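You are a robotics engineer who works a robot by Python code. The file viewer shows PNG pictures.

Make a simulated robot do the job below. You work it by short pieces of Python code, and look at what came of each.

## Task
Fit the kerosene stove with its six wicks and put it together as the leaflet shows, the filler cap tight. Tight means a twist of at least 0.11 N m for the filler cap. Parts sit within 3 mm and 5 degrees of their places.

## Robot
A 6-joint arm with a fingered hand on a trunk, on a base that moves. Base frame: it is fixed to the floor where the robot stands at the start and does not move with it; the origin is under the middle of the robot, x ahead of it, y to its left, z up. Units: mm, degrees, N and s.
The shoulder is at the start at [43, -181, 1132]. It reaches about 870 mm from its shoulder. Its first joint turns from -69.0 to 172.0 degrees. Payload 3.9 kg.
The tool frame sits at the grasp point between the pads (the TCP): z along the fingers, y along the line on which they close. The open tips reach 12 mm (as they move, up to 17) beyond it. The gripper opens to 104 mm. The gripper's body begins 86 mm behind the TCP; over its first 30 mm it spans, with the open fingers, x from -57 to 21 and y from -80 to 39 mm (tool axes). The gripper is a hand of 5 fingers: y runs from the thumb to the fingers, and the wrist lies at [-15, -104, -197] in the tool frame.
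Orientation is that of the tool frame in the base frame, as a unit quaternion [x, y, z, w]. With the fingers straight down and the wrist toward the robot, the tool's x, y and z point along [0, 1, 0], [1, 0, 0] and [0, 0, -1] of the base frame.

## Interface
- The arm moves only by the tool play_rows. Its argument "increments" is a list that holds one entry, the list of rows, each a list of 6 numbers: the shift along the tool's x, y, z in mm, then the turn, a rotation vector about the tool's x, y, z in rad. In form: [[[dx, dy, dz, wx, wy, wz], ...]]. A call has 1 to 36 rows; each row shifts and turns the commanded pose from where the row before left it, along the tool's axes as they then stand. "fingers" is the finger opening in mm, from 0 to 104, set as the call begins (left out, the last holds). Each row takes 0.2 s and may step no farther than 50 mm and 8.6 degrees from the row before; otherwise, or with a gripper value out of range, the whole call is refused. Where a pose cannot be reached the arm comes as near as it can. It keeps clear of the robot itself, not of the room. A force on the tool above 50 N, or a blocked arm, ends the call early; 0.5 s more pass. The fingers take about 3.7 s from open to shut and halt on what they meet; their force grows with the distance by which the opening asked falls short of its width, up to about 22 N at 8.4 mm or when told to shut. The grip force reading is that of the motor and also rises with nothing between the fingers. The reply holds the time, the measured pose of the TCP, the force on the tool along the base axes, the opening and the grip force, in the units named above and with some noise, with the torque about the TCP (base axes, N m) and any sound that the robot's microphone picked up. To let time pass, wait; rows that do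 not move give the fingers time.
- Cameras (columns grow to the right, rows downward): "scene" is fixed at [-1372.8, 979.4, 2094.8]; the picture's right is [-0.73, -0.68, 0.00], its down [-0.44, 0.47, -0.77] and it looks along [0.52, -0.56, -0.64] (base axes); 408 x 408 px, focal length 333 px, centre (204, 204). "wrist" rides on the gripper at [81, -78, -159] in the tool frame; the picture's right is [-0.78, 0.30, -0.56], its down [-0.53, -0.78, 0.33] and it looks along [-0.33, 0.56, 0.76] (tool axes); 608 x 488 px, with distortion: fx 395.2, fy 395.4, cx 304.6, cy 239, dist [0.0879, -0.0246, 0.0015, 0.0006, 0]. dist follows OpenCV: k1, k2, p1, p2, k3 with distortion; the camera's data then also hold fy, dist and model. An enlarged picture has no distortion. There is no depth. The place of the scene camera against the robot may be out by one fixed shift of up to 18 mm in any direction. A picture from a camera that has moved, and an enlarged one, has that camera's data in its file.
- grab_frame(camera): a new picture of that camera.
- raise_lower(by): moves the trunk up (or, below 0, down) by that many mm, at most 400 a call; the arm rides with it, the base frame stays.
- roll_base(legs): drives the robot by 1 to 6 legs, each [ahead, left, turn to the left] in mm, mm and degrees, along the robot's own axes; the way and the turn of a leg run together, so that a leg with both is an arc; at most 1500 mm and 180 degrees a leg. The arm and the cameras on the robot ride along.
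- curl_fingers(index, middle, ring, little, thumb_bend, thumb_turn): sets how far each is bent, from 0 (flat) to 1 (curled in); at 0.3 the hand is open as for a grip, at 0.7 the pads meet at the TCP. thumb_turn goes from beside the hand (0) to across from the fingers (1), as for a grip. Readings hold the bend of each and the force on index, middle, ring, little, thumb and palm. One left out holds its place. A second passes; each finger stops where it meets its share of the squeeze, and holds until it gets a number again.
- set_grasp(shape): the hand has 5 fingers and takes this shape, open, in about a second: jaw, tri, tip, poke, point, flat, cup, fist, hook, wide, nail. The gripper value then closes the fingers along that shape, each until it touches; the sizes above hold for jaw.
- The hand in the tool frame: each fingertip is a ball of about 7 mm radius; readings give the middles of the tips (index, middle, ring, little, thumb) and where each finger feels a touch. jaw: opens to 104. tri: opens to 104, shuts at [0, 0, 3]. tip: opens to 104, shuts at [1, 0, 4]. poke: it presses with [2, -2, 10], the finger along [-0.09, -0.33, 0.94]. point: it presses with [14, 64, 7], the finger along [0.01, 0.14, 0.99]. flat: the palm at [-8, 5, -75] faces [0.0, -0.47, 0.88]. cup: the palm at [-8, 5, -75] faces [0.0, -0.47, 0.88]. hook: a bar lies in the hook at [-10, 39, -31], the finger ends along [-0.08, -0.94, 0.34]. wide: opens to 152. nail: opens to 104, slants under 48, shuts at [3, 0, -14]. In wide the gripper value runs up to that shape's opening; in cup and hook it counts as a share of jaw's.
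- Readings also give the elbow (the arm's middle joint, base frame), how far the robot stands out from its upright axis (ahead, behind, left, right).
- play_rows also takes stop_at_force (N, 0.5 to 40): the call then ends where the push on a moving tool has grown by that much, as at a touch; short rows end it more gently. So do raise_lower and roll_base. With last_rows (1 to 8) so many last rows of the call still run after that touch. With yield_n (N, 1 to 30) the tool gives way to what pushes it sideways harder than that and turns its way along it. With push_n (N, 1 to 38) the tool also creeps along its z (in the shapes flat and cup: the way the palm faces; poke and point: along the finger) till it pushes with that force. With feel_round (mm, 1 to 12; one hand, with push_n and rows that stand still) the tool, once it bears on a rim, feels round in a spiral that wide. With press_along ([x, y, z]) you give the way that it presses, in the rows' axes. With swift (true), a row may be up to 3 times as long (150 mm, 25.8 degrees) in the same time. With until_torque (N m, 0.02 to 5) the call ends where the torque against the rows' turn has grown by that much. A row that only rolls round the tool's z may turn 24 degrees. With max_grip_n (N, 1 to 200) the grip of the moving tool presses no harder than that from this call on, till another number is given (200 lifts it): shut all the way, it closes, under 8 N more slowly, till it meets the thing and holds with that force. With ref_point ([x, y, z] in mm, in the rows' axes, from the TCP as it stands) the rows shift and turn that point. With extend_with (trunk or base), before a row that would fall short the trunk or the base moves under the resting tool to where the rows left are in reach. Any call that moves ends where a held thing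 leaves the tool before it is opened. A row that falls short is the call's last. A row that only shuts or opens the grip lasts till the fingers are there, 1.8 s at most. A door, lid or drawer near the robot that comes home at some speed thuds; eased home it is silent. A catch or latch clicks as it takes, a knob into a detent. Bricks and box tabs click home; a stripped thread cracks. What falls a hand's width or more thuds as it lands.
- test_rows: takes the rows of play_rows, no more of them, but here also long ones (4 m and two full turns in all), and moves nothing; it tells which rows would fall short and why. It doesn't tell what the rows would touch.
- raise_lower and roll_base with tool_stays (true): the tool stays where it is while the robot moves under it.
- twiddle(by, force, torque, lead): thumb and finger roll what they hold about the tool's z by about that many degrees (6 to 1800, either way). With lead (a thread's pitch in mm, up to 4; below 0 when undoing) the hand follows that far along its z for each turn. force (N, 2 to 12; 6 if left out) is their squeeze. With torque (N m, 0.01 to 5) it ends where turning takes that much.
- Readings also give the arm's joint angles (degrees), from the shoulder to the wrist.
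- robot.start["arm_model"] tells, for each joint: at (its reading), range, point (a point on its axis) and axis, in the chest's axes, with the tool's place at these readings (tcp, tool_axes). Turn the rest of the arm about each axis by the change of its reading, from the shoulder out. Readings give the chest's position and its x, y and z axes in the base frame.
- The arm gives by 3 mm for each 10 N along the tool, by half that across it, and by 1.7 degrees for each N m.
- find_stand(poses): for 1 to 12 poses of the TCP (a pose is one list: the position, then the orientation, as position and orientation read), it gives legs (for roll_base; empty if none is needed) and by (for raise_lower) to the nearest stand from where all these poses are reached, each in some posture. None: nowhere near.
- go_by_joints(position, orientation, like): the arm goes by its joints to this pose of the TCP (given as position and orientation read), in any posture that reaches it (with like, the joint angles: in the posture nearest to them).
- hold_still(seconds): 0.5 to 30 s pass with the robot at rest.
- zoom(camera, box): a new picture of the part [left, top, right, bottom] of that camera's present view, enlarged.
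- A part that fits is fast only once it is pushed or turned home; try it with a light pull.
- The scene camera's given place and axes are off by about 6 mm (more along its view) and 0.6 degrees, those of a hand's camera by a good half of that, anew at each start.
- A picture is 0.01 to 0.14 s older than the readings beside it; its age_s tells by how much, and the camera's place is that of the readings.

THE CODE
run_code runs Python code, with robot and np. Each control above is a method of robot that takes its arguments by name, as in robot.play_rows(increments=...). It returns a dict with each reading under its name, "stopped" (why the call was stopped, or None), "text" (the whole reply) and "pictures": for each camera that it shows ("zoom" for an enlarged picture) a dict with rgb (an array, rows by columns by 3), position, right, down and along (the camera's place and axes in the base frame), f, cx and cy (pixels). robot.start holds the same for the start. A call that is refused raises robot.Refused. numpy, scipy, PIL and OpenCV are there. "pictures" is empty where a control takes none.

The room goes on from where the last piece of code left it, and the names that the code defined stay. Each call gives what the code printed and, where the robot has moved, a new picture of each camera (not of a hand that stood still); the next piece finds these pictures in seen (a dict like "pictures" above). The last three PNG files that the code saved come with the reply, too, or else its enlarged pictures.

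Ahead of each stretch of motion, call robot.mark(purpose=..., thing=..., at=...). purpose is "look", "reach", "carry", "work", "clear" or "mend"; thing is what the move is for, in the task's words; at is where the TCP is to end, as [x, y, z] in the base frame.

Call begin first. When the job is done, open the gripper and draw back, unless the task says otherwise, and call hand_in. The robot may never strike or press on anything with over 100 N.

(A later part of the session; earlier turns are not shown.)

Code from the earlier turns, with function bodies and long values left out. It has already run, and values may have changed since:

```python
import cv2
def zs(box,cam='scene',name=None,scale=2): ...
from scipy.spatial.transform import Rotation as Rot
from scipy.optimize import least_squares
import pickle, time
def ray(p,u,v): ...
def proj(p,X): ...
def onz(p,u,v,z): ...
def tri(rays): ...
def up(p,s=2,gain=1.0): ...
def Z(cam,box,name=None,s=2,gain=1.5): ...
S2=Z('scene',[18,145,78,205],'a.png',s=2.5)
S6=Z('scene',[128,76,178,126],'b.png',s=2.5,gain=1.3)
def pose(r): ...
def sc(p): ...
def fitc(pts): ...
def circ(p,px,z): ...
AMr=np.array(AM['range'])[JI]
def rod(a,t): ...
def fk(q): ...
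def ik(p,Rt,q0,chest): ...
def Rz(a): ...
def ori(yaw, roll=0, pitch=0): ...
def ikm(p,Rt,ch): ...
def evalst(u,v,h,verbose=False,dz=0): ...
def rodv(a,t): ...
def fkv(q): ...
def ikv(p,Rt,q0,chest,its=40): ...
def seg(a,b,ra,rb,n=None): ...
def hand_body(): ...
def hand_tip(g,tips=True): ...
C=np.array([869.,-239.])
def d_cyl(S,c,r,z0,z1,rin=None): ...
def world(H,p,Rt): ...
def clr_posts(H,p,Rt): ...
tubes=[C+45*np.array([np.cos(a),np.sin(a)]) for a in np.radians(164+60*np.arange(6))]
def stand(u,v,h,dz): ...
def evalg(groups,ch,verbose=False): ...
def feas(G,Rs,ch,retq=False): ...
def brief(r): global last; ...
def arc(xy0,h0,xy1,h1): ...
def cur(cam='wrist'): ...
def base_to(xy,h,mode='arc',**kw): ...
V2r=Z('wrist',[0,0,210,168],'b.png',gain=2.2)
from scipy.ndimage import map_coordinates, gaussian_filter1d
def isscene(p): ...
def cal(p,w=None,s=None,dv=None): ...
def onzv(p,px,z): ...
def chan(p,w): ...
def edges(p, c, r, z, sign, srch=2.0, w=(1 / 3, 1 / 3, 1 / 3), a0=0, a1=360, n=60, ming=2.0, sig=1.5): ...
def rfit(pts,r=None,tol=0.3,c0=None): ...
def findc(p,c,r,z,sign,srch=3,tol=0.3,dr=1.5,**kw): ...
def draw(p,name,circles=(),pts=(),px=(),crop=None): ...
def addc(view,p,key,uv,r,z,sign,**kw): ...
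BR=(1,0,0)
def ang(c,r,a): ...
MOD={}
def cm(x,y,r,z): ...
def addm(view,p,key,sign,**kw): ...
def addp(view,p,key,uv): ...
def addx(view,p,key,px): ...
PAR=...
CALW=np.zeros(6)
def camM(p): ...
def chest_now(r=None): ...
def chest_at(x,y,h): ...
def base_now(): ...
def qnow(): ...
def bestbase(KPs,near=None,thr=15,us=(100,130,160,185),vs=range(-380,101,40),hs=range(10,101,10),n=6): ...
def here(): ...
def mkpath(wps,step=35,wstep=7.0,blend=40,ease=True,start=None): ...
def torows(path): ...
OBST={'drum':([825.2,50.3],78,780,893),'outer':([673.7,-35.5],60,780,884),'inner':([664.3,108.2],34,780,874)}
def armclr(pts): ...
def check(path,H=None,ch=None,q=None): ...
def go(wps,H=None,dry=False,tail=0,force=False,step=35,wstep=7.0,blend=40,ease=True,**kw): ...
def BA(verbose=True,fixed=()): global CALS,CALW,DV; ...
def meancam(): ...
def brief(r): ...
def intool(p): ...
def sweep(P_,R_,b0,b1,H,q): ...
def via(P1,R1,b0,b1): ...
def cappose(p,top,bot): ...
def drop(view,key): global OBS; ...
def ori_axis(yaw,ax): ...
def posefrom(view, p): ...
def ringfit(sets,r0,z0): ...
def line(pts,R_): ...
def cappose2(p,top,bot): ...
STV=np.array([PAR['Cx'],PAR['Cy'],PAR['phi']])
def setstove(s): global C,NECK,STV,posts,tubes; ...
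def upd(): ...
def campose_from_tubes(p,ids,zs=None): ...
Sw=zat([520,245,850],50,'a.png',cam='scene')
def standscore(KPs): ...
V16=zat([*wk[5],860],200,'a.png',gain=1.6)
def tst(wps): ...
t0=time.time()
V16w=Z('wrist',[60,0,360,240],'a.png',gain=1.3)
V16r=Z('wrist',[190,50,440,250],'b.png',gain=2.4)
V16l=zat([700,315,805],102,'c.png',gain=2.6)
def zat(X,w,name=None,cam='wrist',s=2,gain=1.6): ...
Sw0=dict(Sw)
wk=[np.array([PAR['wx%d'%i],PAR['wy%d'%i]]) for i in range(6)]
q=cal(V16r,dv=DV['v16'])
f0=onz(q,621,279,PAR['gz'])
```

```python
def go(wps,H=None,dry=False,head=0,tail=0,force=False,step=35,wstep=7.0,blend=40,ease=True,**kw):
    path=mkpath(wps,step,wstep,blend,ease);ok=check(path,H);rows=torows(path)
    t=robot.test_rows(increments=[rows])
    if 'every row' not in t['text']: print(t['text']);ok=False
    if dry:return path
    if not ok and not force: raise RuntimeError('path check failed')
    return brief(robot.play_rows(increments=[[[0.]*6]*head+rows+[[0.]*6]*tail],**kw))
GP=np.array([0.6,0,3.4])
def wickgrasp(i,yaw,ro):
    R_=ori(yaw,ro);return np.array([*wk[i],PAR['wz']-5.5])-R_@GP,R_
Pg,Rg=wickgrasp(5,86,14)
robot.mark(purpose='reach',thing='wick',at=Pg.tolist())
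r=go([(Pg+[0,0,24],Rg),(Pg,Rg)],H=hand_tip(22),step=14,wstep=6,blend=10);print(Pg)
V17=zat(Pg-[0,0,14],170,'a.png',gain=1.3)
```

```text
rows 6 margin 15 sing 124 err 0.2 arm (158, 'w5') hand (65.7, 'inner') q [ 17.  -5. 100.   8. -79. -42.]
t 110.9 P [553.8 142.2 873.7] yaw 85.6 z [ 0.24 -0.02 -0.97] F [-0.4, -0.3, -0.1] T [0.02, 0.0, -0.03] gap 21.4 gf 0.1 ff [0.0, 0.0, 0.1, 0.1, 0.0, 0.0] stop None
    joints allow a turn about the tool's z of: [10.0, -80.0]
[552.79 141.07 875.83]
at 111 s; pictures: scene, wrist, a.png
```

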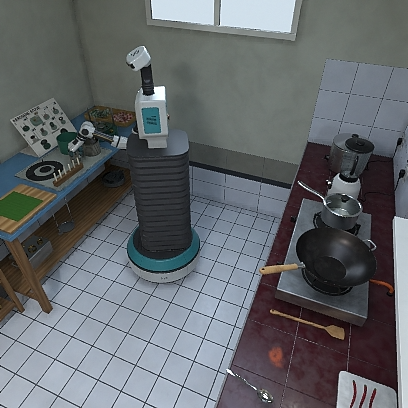

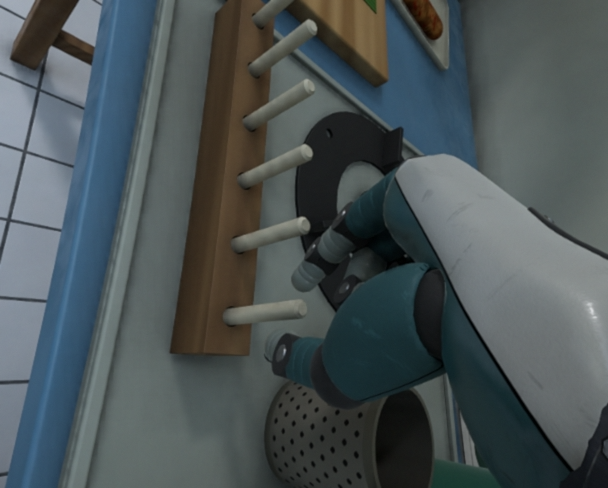

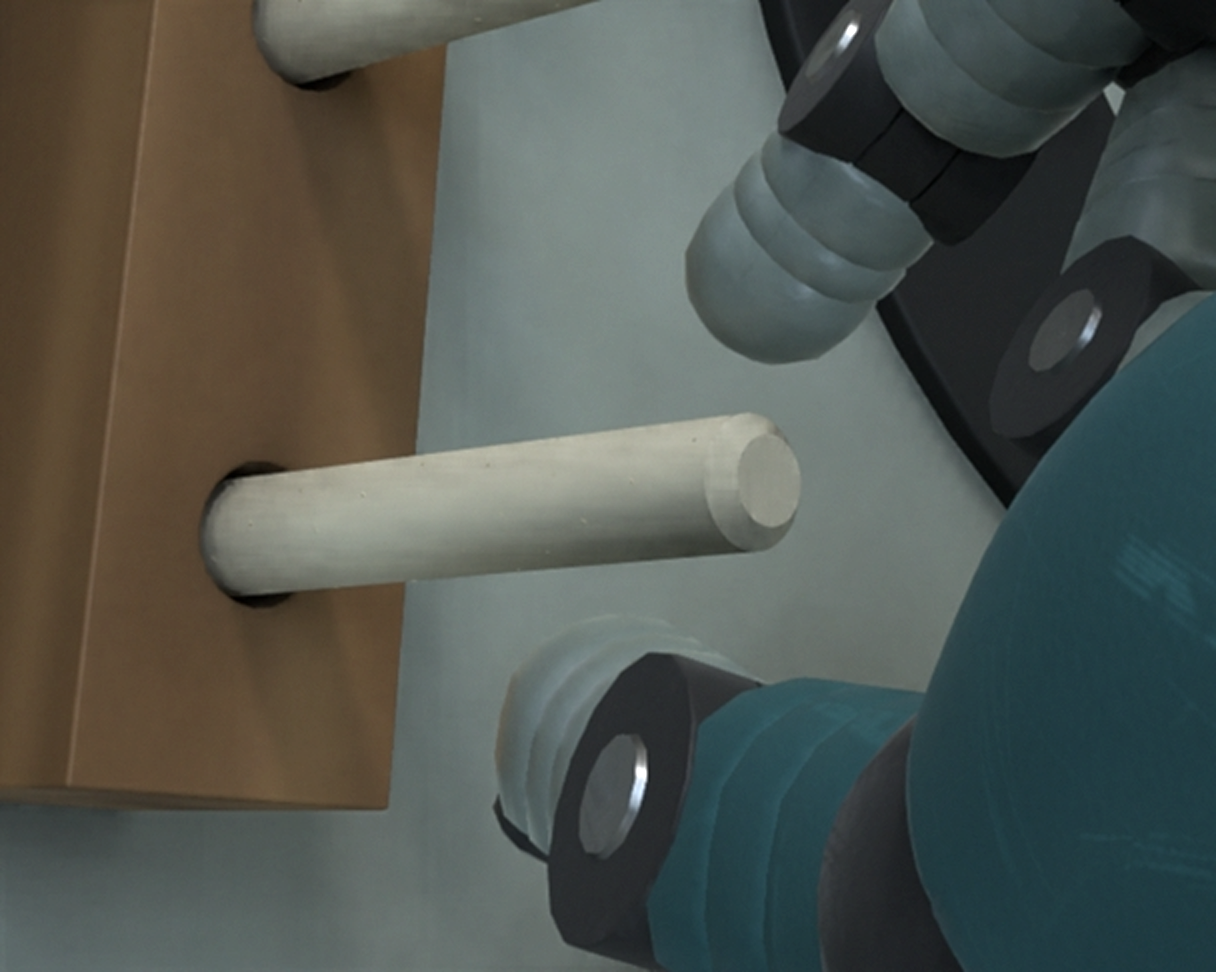

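```python
V17w=Z('wrist',[170,0,400,184],'b.png',gain=1.3)
addp('v17',V17,'w5',(769,480));BA(False);P17,R17=posefrom('v17',V17);print(P17,last['position'],PAR['wz'],MOD['w5'](PAR))
top=R17.T@(onz(cal(V17,dv=DV['v17']),769,480,PAR['wz'])-P17);axw=R17.T@[0,0,-1.];print('top in tool',top,'grip pt',top+5.5*axw)
```

```text
[553.91 142.17 873.44] [553.8, 142.2, 873.7] 877.8005350288576 (array([553.04, 140.92]), np.float64(7.8245390664426955), np.float64(877.8005350288576))
top in tool [-0.22 -1.48 -4.44] grip pt [ 1.12 -1.47  0.89]
at 111 s; pictures: b.png
```

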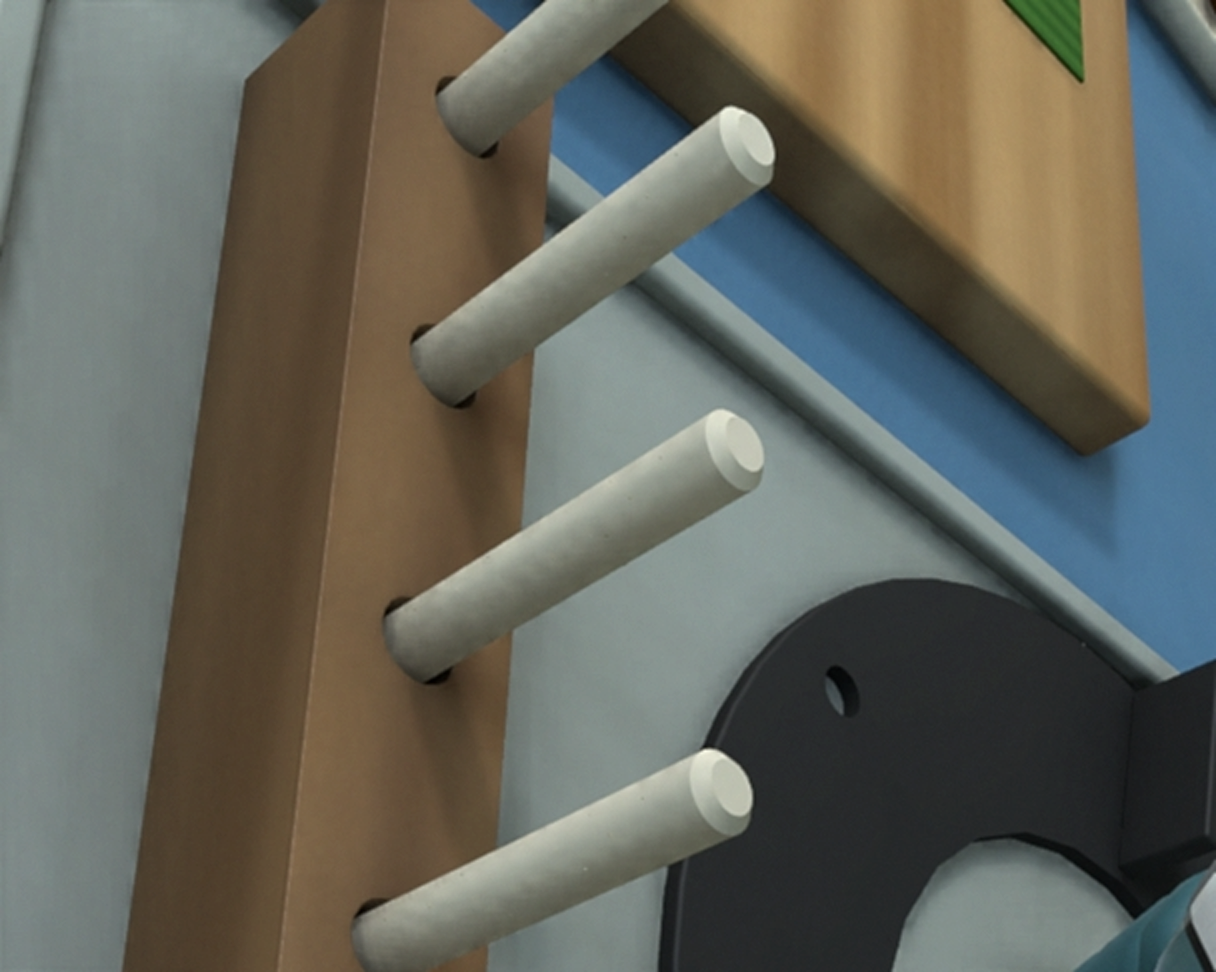

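```python
for i,uv in [(1,(756,140)),(2,(744,446)),(3,(732,789))]:addp('v17',V17w,'w%d'%i,uv)
addp('v17',V17w,'h1',(842,691))
r=brief(robot.play_rows(increments=[[[0.3,-0.7,-1.4,0,0,0],[0.]*6]+[[0.]*6]*4],fingers=0,max_grip_n=8));print(r['fingertips'])
V18=zat(Pg-[0,0,14],170,'a.png',gain=1.3)
```

```text
t 112.6 P [552.5 140.7 876.2] yaw 85.6 z [ 0.24 -0.02 -0.97] F [-0.2, 0.4, -0.3] T [0.02, 0.0, -0.03] gap 7.0 gf 8.3 ff [6.8, 0.1, 0.1, 0.0, 6.8, 0.0] stop None
    mean force: [-0.1, -0.03, 0.18]
    touch: [[0.9, 4.8, 4.2], -, -, -, [1.4, -3.6, 2.4]]
    joints allow a turn about the tool's z of: [10.0, -80.0]
[[1.6, 8.7, 4.1], [-8.4, -3.7, -54.5], [-25.7, -7.8, -61.7], [-35.8, -8.2, -67.7], [0.6, -9.9, 2.9]]
at 113 s; pictures: scene, wrist, a.png
```

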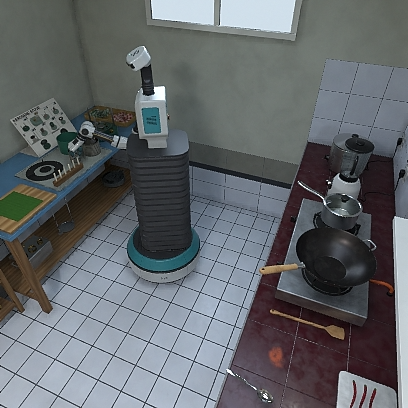

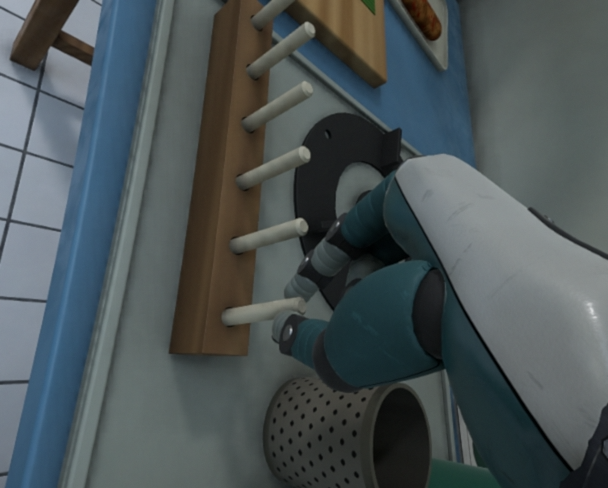

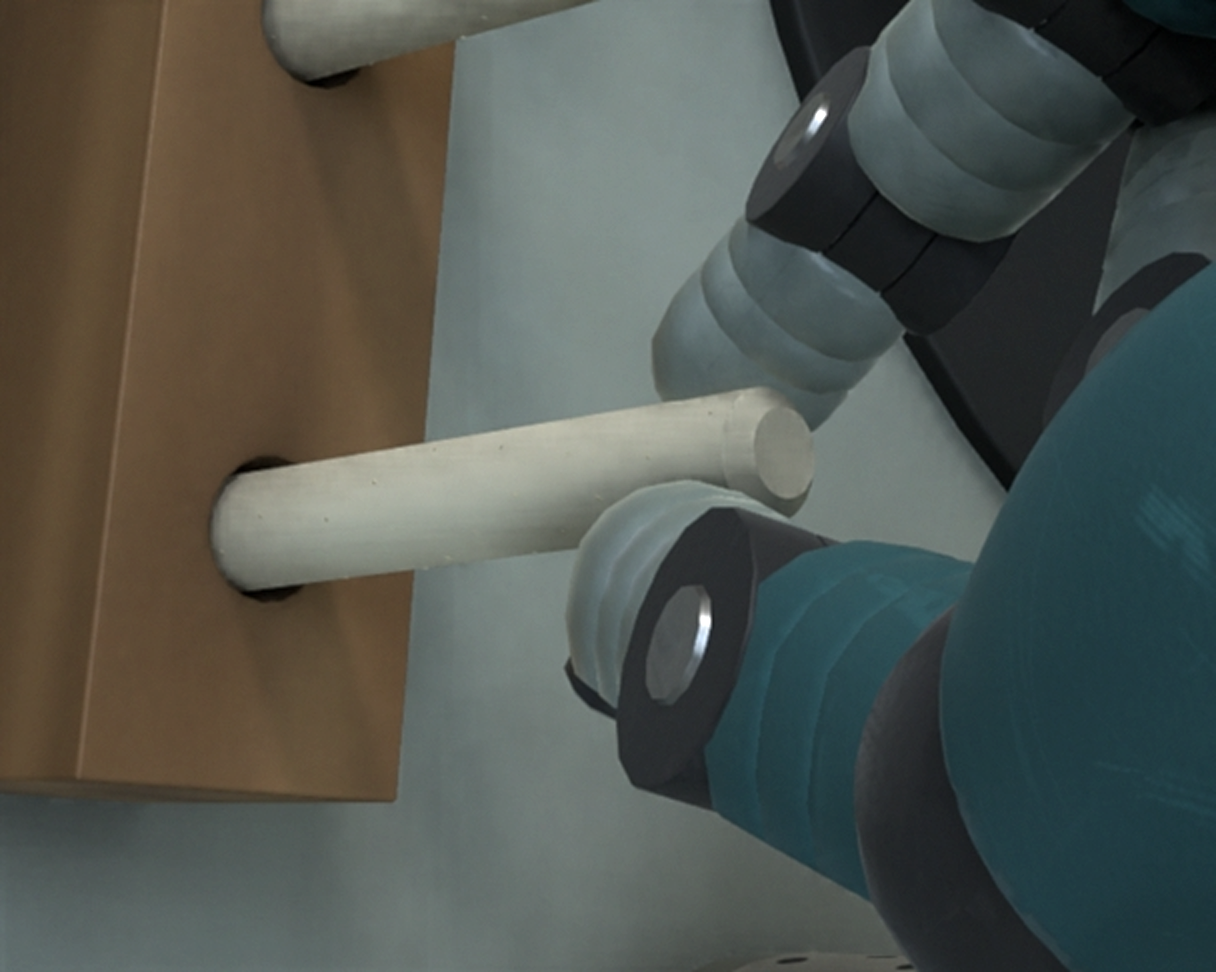

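```python
robot.mark(purpose='carry',thing='wick',at=[*tubes[2],873])
P,R=here()
r=go([(P+[0,0,60],R),(P+[12,-25,115],R)],step=22,blend=15);print(r['fingertips'])
P,R=here();V19=zat(P-[0,0,42],150,'a.png',gain=1.3);S19=zat(P-[0,0,20],40,'b.png',cam='scene')
```

```text
rows 8 margin 16 sing 103 err 0.3 arm (164, 'w5') hand (1000000000.0, '') q [ 24.  -1. 113.  12. -99. -36.]
t 114.6 P [565.9 117.4 990.6] yaw 85.6 z [ 0.24 -0.02 -0.97] F [0.8, -0.5, -0.1] T [0.01, -0.01, -0.02] gap 7.0 gf 7.4 ff [6.8, 0.0, 0.0, 0.1, 6.7, 0.0] stop None
    touch: [[1.3, 4.0, 5.0], -, -, -, [1.4, -4.0, 2.6]]
    joints allow a turn about the tool's z of: [20.0, -40.0]
[[1.6, 8.7, 4.1], [-7.9, -1.4, -57.5], [-25.0, -4.5, -64.1], [-36.9, -4.8, -70.1], [0.3, -9.8, 2.4]]
at 115 s; pictures: scene, wrist, a.png, b.png
```

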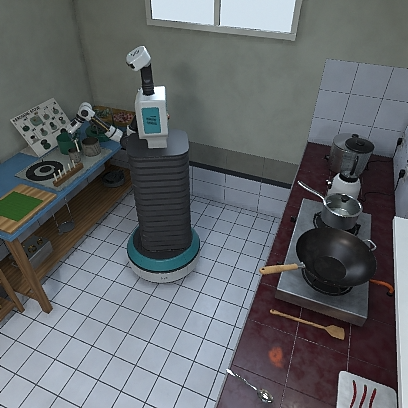

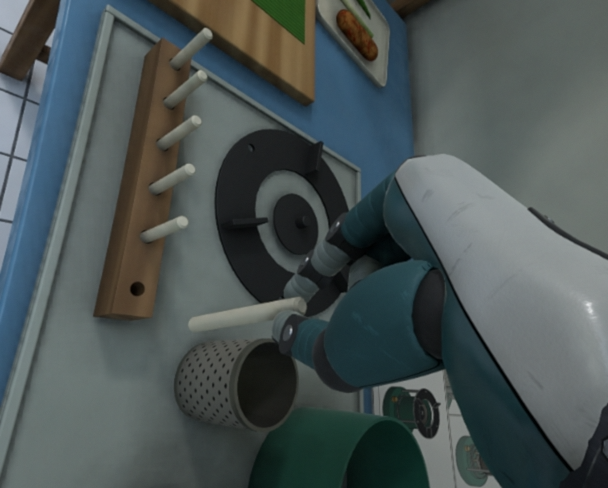

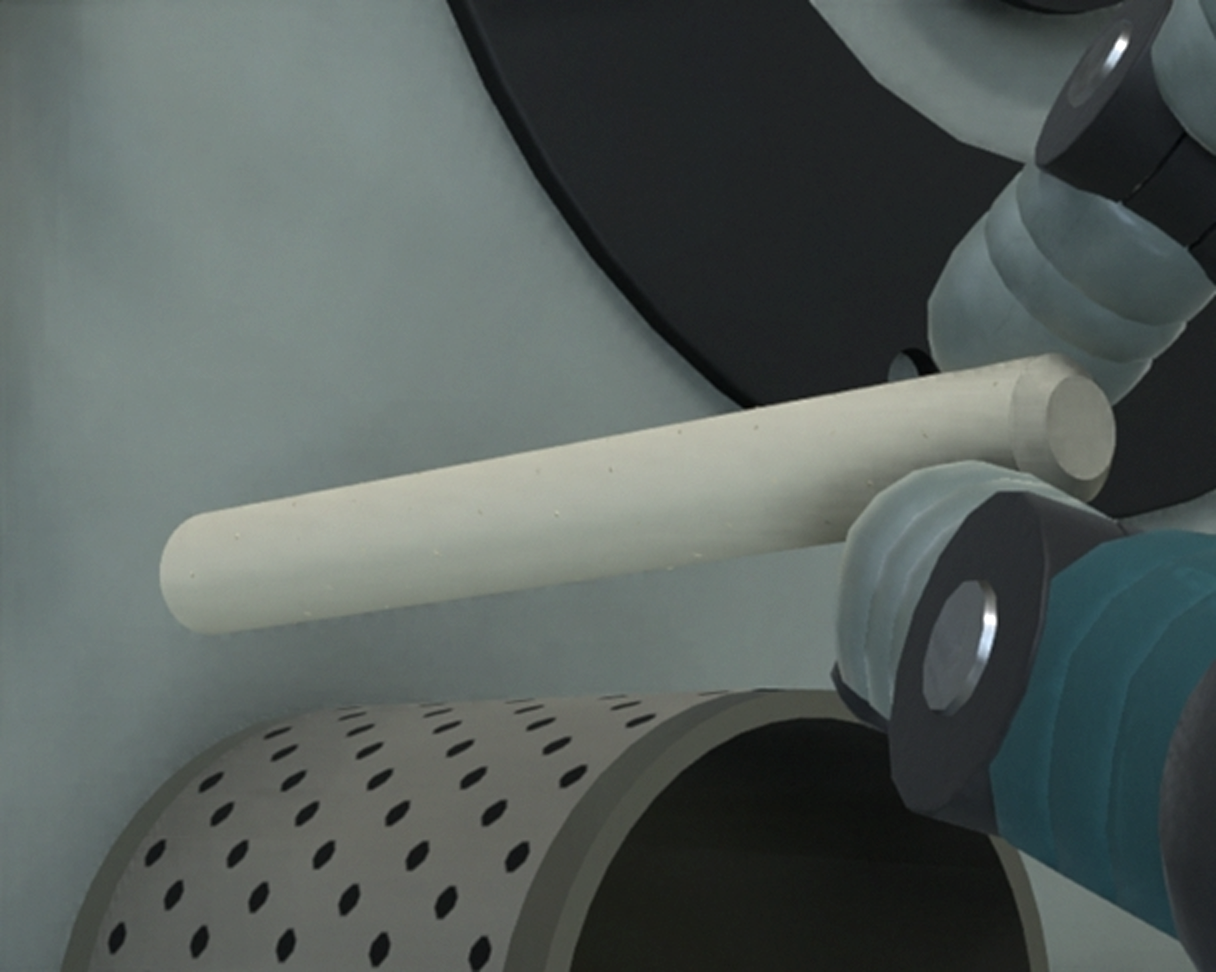

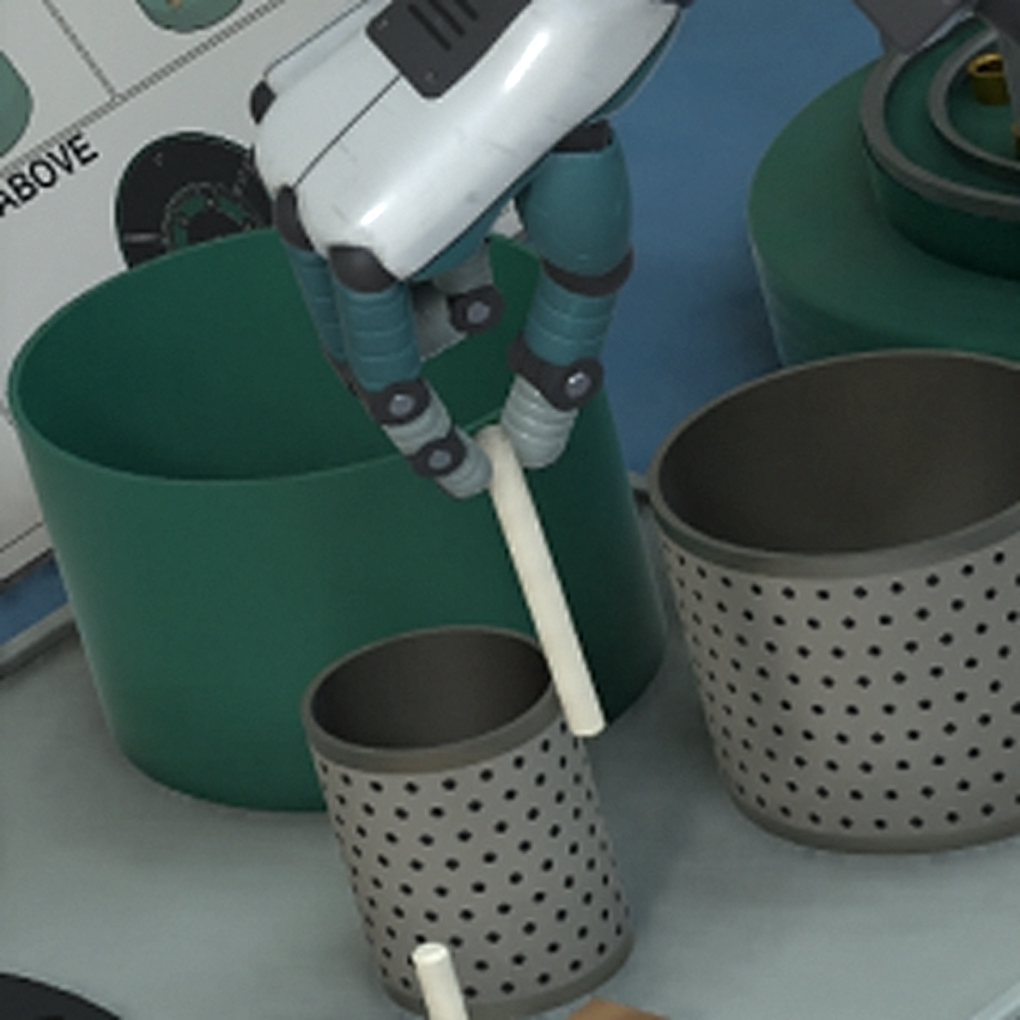

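```python
WL=85.;WR=4.5
def rays(q,px):
    px=np.atleast_2d(px);d=np.outer((px[:,0]-q['cx'])/q['f'],q['right'])+np.outer((px[:,1]-q['cy'])/q['f'],q['down'])+q['along'];return d/np.linalg.norm(d,axis=1)[:,None]
def scan(im,a,b,sig=1.5,ming=1.0,first=False):
    Hh,Ww=im.shape
    if min(*a,*b)<2 or max(a[0],b[0])>Ww-2 or max(a[1],b[1])>Hh-2:return None
    m=max(9,int(np.linalg.norm(b-a)*4));px=a+np.linspace(0,1,m)[:,None]*(b-a)
    g=-gaussian_filter1d(map_coordinates(im,[px[:,1]-.5,px[:,0]-.5],order=1),4*sig,order=1,mode='nearest')*4;k=g.argmax()
    return px[k] if 0<k<m-1 and g[k]>ming else None
def wickfit(p,ax0,name=None,freeL=False,extra=None,top_uv=None):
    q=intool(p);o=q['position'];im=cv2.GaussianBlur(chan(p,(1.0,0,0)),(0,0),1.0);GPt=np.array([1.2,0.2,3.5])
    ax0=np.array(ax0)/np.linalg.norm(ax0);x=np.r_[GPt-5.5*ax0,ax0[:2]/ax0[2],WL]
    def un(x):a=np.r_[x[3:5],1];return x[:3],a/np.linalg.norm(a),x[5]
    def res(x,side,bot,topp):
        T,a,L=un(x);d=rays(q,side);n=np.cross(d,a);n/=np.linalg.norm(n,axis=1)[:,None];out=[(np.abs(n@(T-o))-WR)/0.05]
        for pts,s,rr in ((bot,L-1.5,WR),(topp,0,3.0)):
            if len(pts):
                d=rays(q,pts);c=T+s*a;X=o+d*(((c-o)@a)/(d@a))[:,None];out.append((np.linalg.norm(X-c,axis=1)-rr)/0.1)
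        out+= [np.cross(GPt-T,a)/0.25,[(L-WL)/(10 if freeL else 0.03),((GPt-T)@a-5.5)/3]]
        if top_uv is not None: out.append((proj(q,T)[0]-top_uv)/1.5)
        if extra: out.append(extra(T,a,L))
        return np.concatenate(out)
    for it,(w,smax) in enumerate([(3,45),(3,72),(1.5,74),(0.8,78),(0.6,78)]):
        T,a,L=un(x);side=[];bot=[];topp=[]
        n=np.cross(T-o,a);n/=np.linalg.norm(n);m=np.cross(a,n);m*=np.sign(m@(o-T))
        for s in np.arange(12,smax,2.0):
            for sg in (1,-1):
                c=T+s*a;e=proj(q,[c+sg*n*(WR-w),c+sg*n*(WR+w)])
                if e[1,1]>e[0,1] and s<26: continue
                h=scan(im,*e)
                if h is not None:side.append(h)
        if it>=2:
            ww={2:3.5,3:1.2,4:0.7}[it]
            for th in np.radians(np.arange(-60,61,10)):
                u=m*np.cos(th)+n*np.sin(th);c=T+(L-1.5)*a;h=scan(im,*proj(q,[c+u*(WR-ww),c+u*(WR+ww)]))
                if h is not None:bot.append(h)
            for th in np.radians(np.arange(-30,31,6)):
                u=-m*np.cos(th)+n*np.sin(th);h=scan(im,*proj(q,[T+u*(3-ww),T+u*(3+ww)]))
                if h is not None and top_uv is None:topp.append(h)
        sol=least_squares(res,x,args=(np.array(side),np.array(bot),np.array(topp)),loss='soft_l1' if it<3 else 'cauchy');x=sol.x
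    T,a,L=un(x);print('wick top',T,'axis',a.round(4).tolist(),'L %.2f'%L,'tip',T+a*L,'n',len(side),len(bot),len(topp),'med res %.2f'%np.median(np.abs(sol.fun)))
    if name:draw(q,name,pts=[T,T+a*L],px=side+bot+topp)
    return T,a,L
P,R=here();qs=cal(S19)
def ex(T,a,L):
    uv=proj(qs,[P+R@(T+a*0),P+R@(T+a*(L-1.5))]);d=(uv[1]-uv[0])-(np.array([587,725.])-[491,432]);return d/[1.0,3]
Tw,aw_,L_=wickfit(V19,R.T@[0,0,-1.],'a.png',freeL=True)
Tw,aw_,L_=wickfit(V19,R.T@[0,0,-1.],None,freeL=True,top_uv=np.array([1080,427.]));print(ex(Tw,aw_,L_),R@aw_)
V19w=Z('wrist',[60,10,350,243],'b.png',gain=1.3)
```

```text
wick top [-0.44  0.68 -2.7 ] axis [0.249, -0.0526, 0.9671] L 89.66 tip [21.89 -4.04 84.  ] n 58 13 11 med res 0.19
wick top [-0.39  0.66 -2.63] axis [0.248, -0.0518, 0.9674] L 89.71 tip [21.85 -3.98 84.16] n 57 13 0 med res 0.21
[ 2.2  -0.05] [-0.01 -0.05 -1.  ]
at 115 s; pictures: a.png, b.png
```

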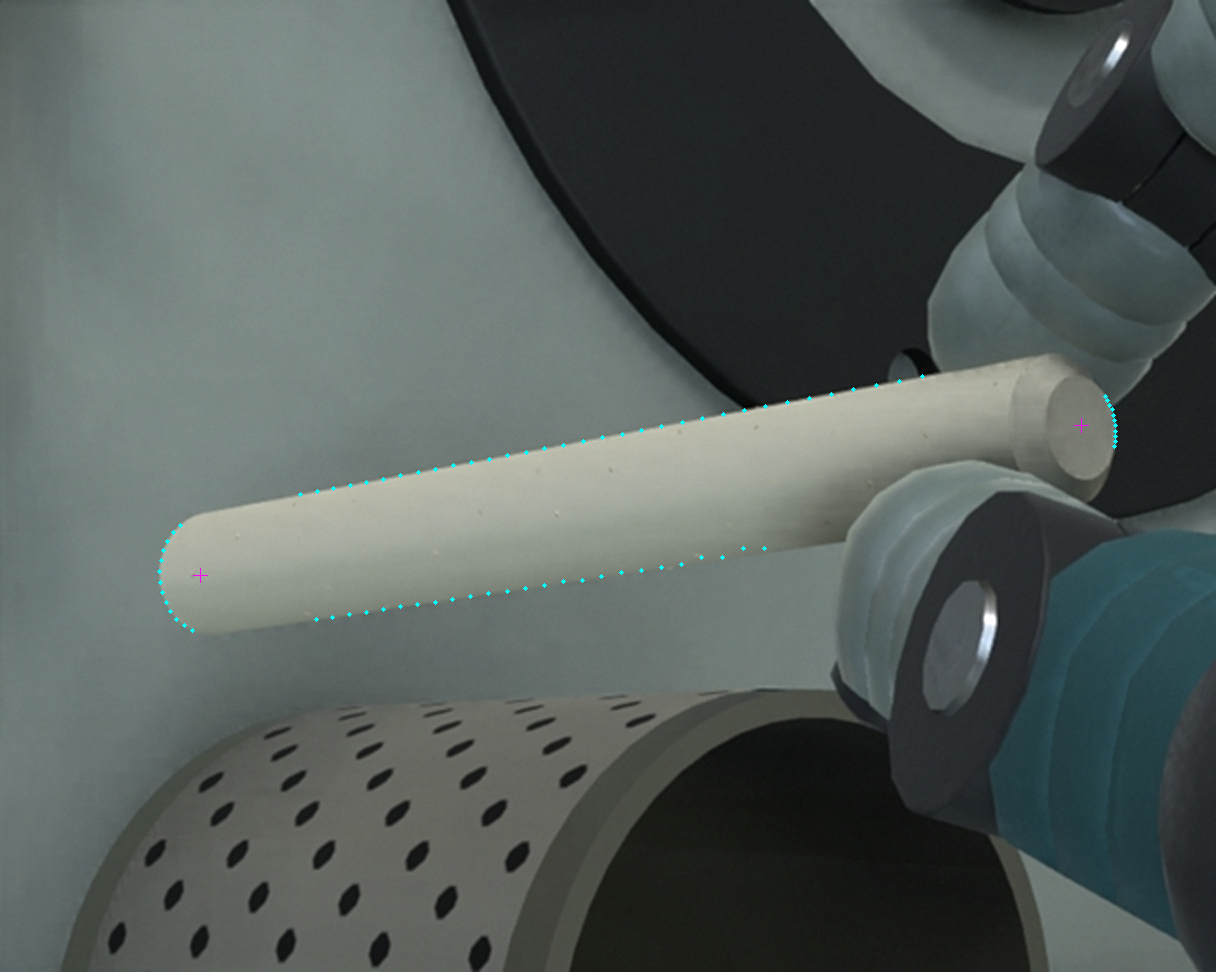

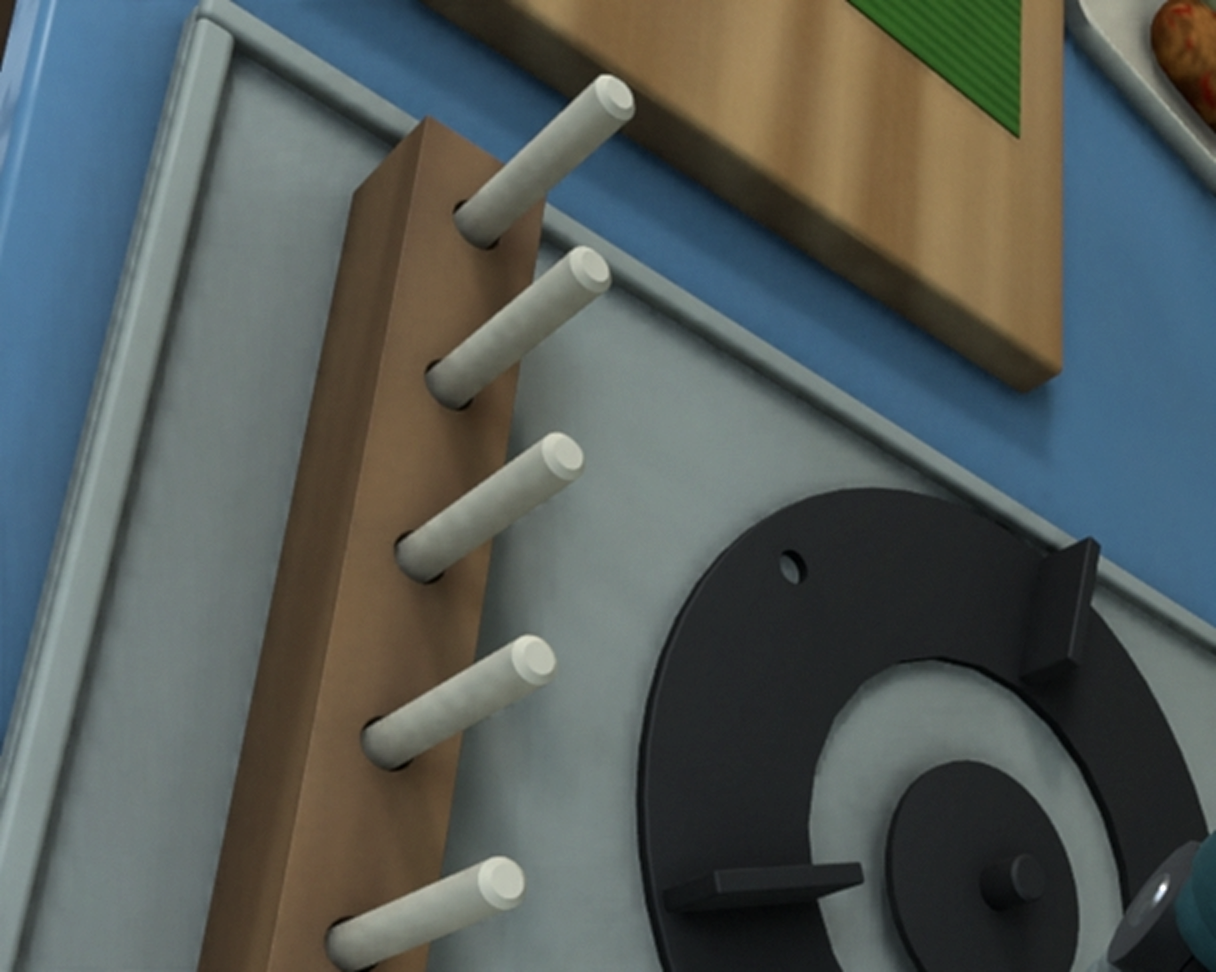

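```python
WL=90.
for i,uv in enumerate([(617,98),(592,268),(566,454),(537,659),(505,882)]):addp('v19',V19w,'w%d'%i,uv)
addp('v19',V19w,'h1',(793,567));addp('v19',V19w,'knob',(1027,877));BA(False)
wkall=[np.array([PAR['wx%d'%i],PAR['wy%d'%i]]) for i in range(6)];wk=wkall[:5];print(np.array(wkall),PAR['wz'],CALW)
Tw,aw_,L_=wickfit(V19,R.T@[0,0,-1.])
def Hwick(T,a): return np.vstack([hand_tip(8),seg(T,T+a*88,4.5,4.5)])
def pathclr(path,H):
    return np.array([min([clr_posts(H,p,R_)]+[d_cyl(world(H,p,R_),*v).min() for v in OBST.values()]) for p,R_ in path])
def ikok(path,q=None,ch=None):
    q=qnow() if q is None else q;ch=ch or chest_now();m=1e9
    for p,R_ in path[1:]:
        q,e,s,pts=ik(p,R_,q,ch)
        if e>1:return -1
        m=min(m,np.minimum(q-AMr[:,0],AMr[:,1]-q).min(),s/4,q[1]+8+0.25*(q[0]-16)+3,armclr(pts)[0]/3)
    return m
def Rmix(A,B,t): return A@Rot.from_rotvec(Rot.from_matrix(A.T@B).as_rotvec()*t).as_matrix()
def plan_via(pre,end,H,need=15,post=()):
    P0,R0_=pre[-1] if pre else here();c=[]
    for dx in (-60,-30,0,30,60):
        for dy in (0,40,80,130):
            for dz in (20,45,70,100,130):
                v=end[0]+[dx,dy,dz];c.append((np.linalg.norm(v-P0)+np.linalg.norm(v-end[0]),v))
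    c.sort(key=lambda a:a[0]);need=min(need,pathclr([end],H)[0]-1)
    for L,v in c:
        f0=np.linalg.norm(v-P0)/L
        for f in (f0,1.0):
            wps=list(pre)+[(v,Rmix(R0_,end[1],f)),end]
            if pathclr(mkpath(wps,step=10,wstep=3,ease=False)[-30:],H).min()<need:continue
            m=ikok(mkpath(wps))
            if m>=4: print('via',v,'f',round(f,2),'len',round(L),'ik',round(m));return wps
    raise RuntimeError('no path')
def tubeopts(t,T,a):
    H=hand_tip(20);o=[]
    for yw in range(-50,91,5):
        R_=ori_axis(yw,a);ps=[np.array([*tubes[t],z])-R_@T for z in (876,900,930,962)];c_=min(clr_posts(H,p,R_) for p in ps)
        if c_>=12:
            s_=feas(np.array(ps),np.array([R_]*4),chest_now()).min()
            if s_>3:o.append((yw,int(c_),int(s_)))
    print('tube',t,o)
tubeopts(2,Tw,aw_);tubeopts(1,Tw,aw_)
Rh=ori_axis(-30,aw_);Ph=np.array([*tubes[2],PAR['zt']+12])-Rh@(Tw+aw_*90)
t0=time.time();wps=plan_via([],(Ph,Rh),Hwick(Tw,aw_));_=go(wps,H=Hwick(Tw,aw_),dry=True);print(time.time()-t0)
```

```text
[[488.54 339.62]
 [501.07 300.12]
 [513.99 260.42]
 [527.08 220.54]
 [539.9  180.89]
 [553.18 140.93]] 877.5976097940052 [ 2.16  2.64  1.43 -0.11 -0.09  0.21]
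wick top [-0.44  0.55 -2.85] axis [0.2471, -0.0513, 0.9676] L 90.00 tip [21.79 -4.07 84.24] n 58 13 11 med res 0.23
tube 2 [(-40, 23, 8), (-35, 24, 13), (-30, 25, 16), (-25, 26, 19), (-20, 15, 21), (15, 14, 17), (20, 12, 15)]
tube 1 [(-10, 12, 21), (-5, 17, 19), (0, 23, 16), (5, 24, 13), (10, 25, 9)]
via [ 839.58 -160.48 1003.49] f 0.73 len 531 ik 13
rows 19 margin 17 sing 66 err 0.3 arm (101, 'p0') hand (21.6, 'outer') q [ 34.  42.  55.  -6. -83.  51.]
0.8283283710479736
at 115 s; pictures: scene, wrist
```

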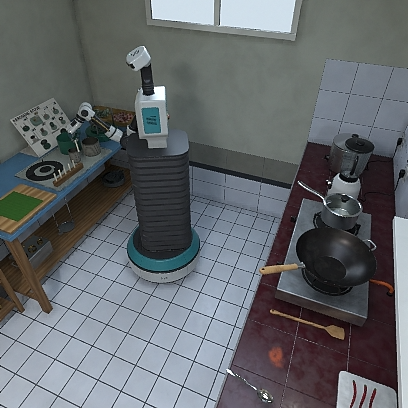

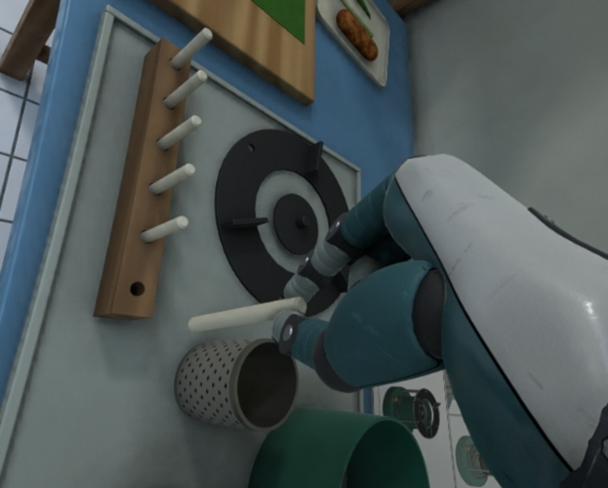

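```python
r=go(wps,H=Hwick(Tw,aw_))
P,R=here();V20=zat(P-[0,0,52],170,None,gain=1.5);V20s=zat([*C,859],260,'b.png',gain=1.8)
Tw2,aw2,_=wickfit(V20,aw_,'a.png')
o=campose_from_tubes(V20s,range(6));o2=campose_from_tubes(V20,[2])
```

```text
rows 19 margin 17 sing 66 err 0.3 arm (101, 'p0') hand (21.6, 'outer') q [ 34.  42.  55.  -6. -83.  51.]
t 118.9 P [ 870.6 -290.2  958. ] yaw -29.6 z [-0.08 -0.24 -0.97] F [0.2, -0.1, -1.3] T [-0.04, 0.01, 0.01] gap 6.7 gf 7.9 ff [6.7, 0.1, 0.1, 0.0, 6.7, 0.0] stop None
    touch: [[1.2, 3.8, 3.7], -, -, -, [0.4, -4.2, 2.7]]
    joints allow a turn about the tool's z of: [30.0, -80.0]
wick top [-0.29  0.05 -5.67] axis [0.2596, -0.0462, 0.9646] L 90.00 tip [23.08 -4.11 81.15] n 51 13 2 med res 0.29
0 [ 814.42 -231.99] [-1.41  0.08] 7.8 33
1 [ 824.89 -276.66] [-1.21  0.25] 7.81 60
2 [ 868.81 -289.95] [-1.26  0.49] 7.8 50
3 [ 902.29 -258.61] [-1.48  0.52] 7.8 60
4 [ 891.83 -213.92] [-1.66  0.37] 7.8 60
5 [ 847.89 -200.6 ] [-1.64  0.16] 7.79 32
2 [ 868.82 -289.94] [-1.25  0.5 ] 7.78 50
at 119 s; pictures: scene, wrist, b.png, a.png
```

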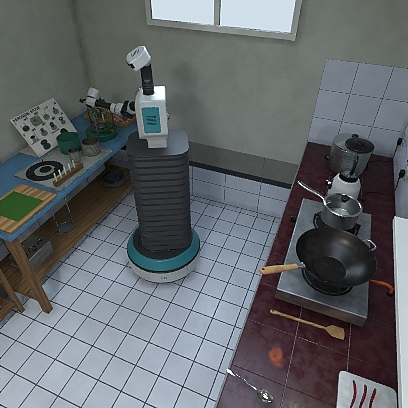

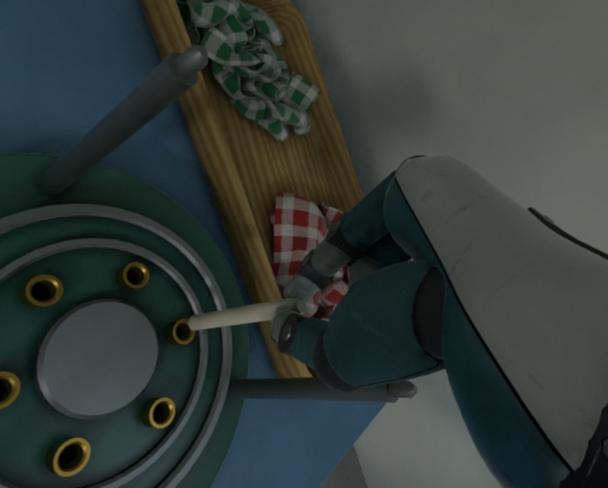

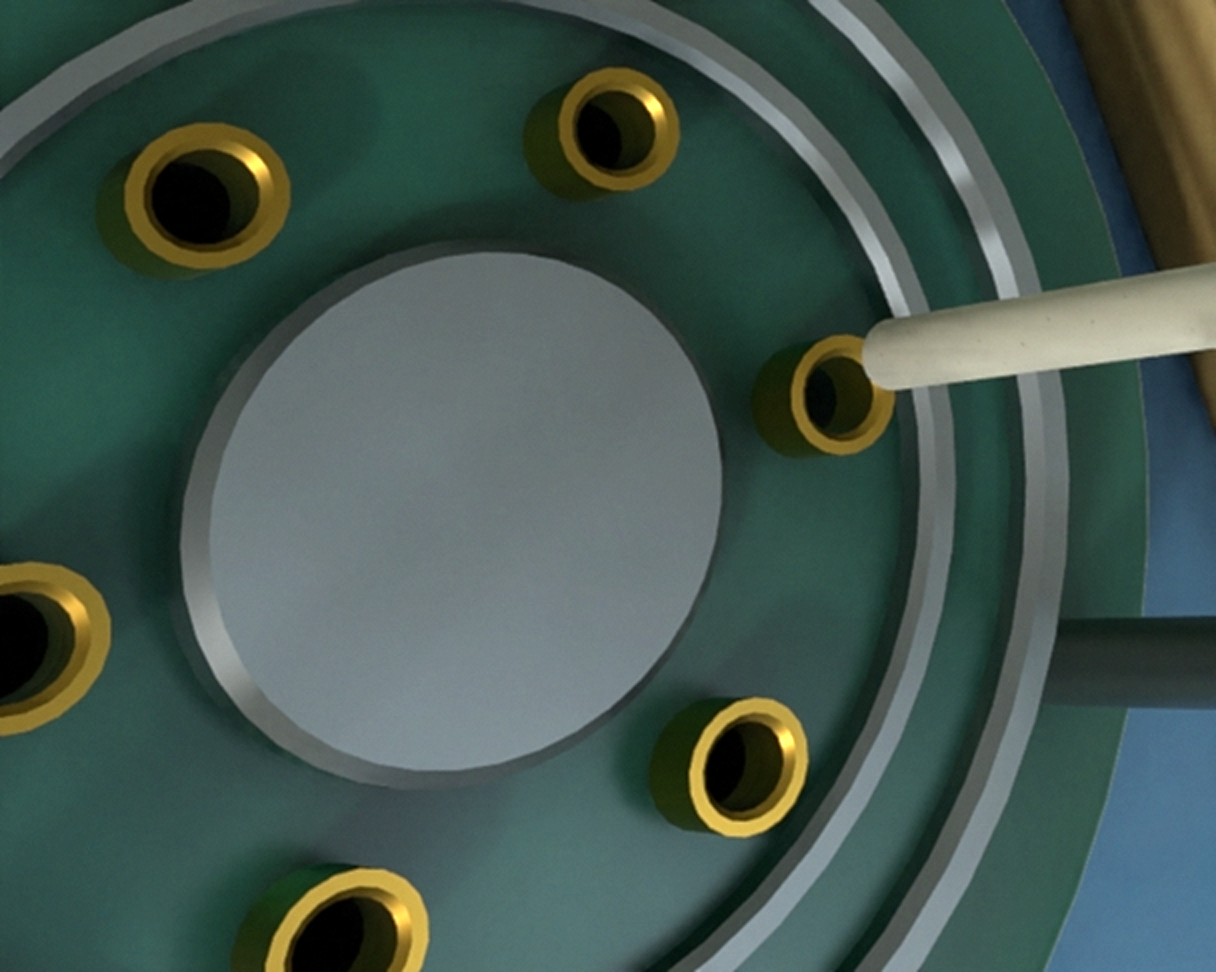

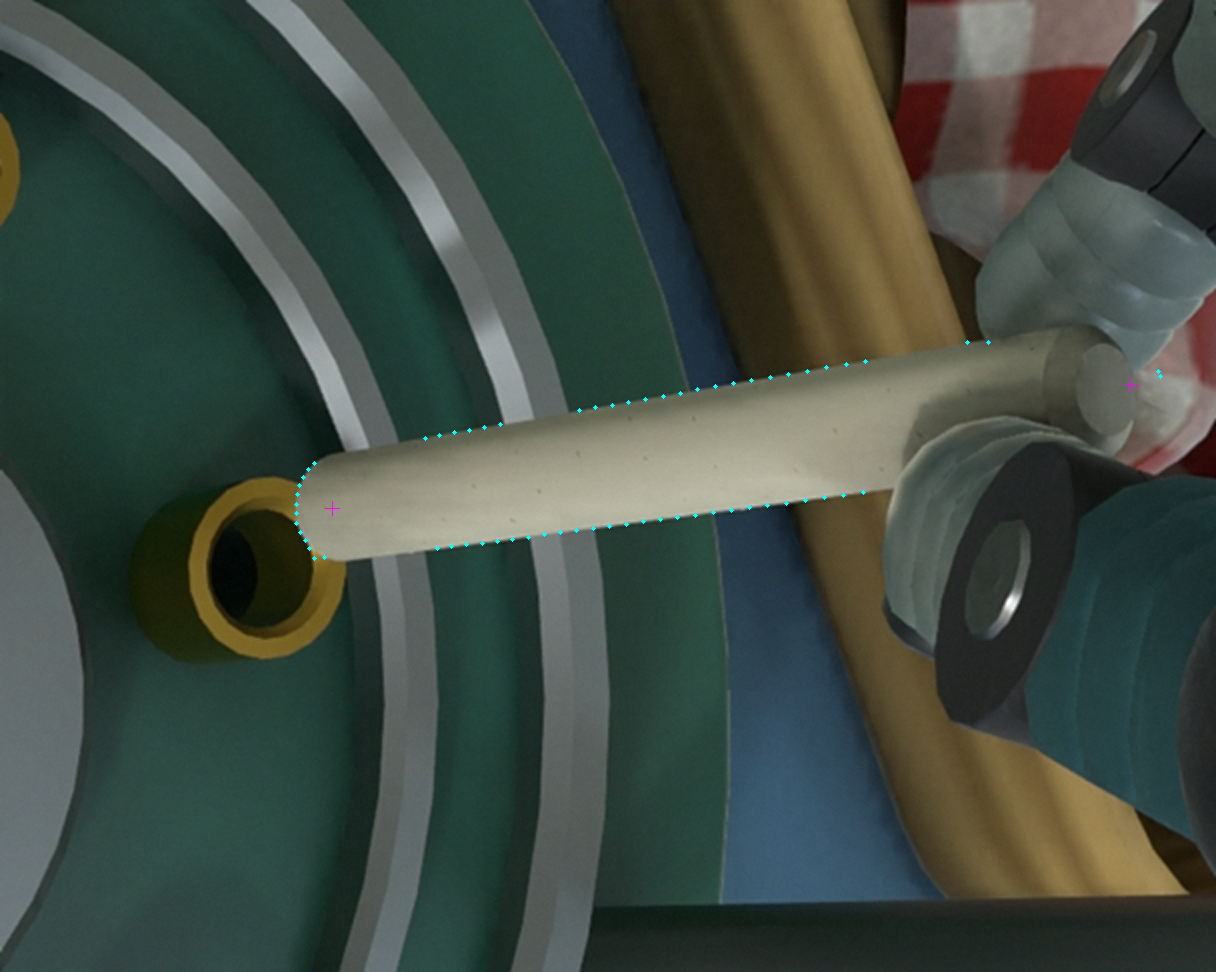

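```python
def Rbest(p):
    T,M,_,_=meancam();return Rot.from_matrix(np.array([here()[1],camM(p)@M.T])).mean().as_matrix()
def stove_rel(p,ids,verbose=True):
    # stove centre (tube-top level) relative to the TCP, base axes
    q=cal(p);o=[]
    for i in ids:
        try:
            c,rr,px=findc(q,tubes[i],7.82,PAR['zt'],-1,srch=2.2,w=(1,0,-1),dr=0.25,tol=0.12)
            if len(px)>=18 and abs(rr-7.82)<0.25:o.append((i,px))
        except Exception as e: pass
    R_=Rbest(p);t=intool(p);w=dict(t);w['position']=R_@t['position']
    for k in('right','down','along'):w[k]=R_@t[k]
    P_=(here()[0]+p['position']-R_@meancam()[0])/2
    def f(x): return np.r_[np.concatenate([(np.linalg.norm(onzv(w,px,x[2])[:,:2]-ang(x,46,x[3]+60*i),axis=1)-x[4])/0.1*np.sqrt(5/len(px)) for i,px in o]),(x[2]+P_[2]-PAR['zt'])/0.5,(x[3]-STV[2])/1.0,(x[4]-7.82)/0.05]
    s=least_squares(f,np.r_[C-P_[:2],PAR['zt']-P_[2],STV[2],7.82],loss='soft_l1');x=s.x
    print('stove',(x[:3]+P_).round(2),'phi %.2f'%x[3],'tubes',[(i,len(px)) for i,px in o],'cost %.1f'%s.cost)
    return x,R_,P_
Tw,aw_,_=wickfit(V20,aw_,None,top_uv=np.array([1103,389.]))
xs_,Rb,Pb=stove_rel(V20s,range(6));setstove([*(xs_[:2]+Pb[:2]),xs_[3]])
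d=np.r_[ang(xs_,46,xs_[3]+120),xs_[2]]-Rb@(Tw+90*aw_);print('tube - tip',d,'wick axis',(Rb@aw_).round(4).tolist())
q=cal(V20s);c4=onz(q,207,196,859.3);print('bore',findc(q,c4,5,858.2,1,srch=.6,w=BR,dr=.6,tol=.1)[:2])
```

```text
wick top [ 0.92 -0.64 -4.39] axis [0.2412, -0.0322, 0.97] L 90.00 tip [22.62 -3.53 82.91] n 51 13 0 med res 0.26
stove [ 858.06 -246.06  859.38] phi 163.19 tubes [(0, 33), (1, 59), (2, 50), (3, 60), (4, 60), (5, 32)] cost 3.2
tube - tip [ -3.89  -1.56 -12.31] wick axis [0.0152, -0.0156, -0.9998]
bore (array([ 891.86, -213.95]), np.float64(5.073694279309662))
at 119 s; pictures: none, as the robot has not moved
```

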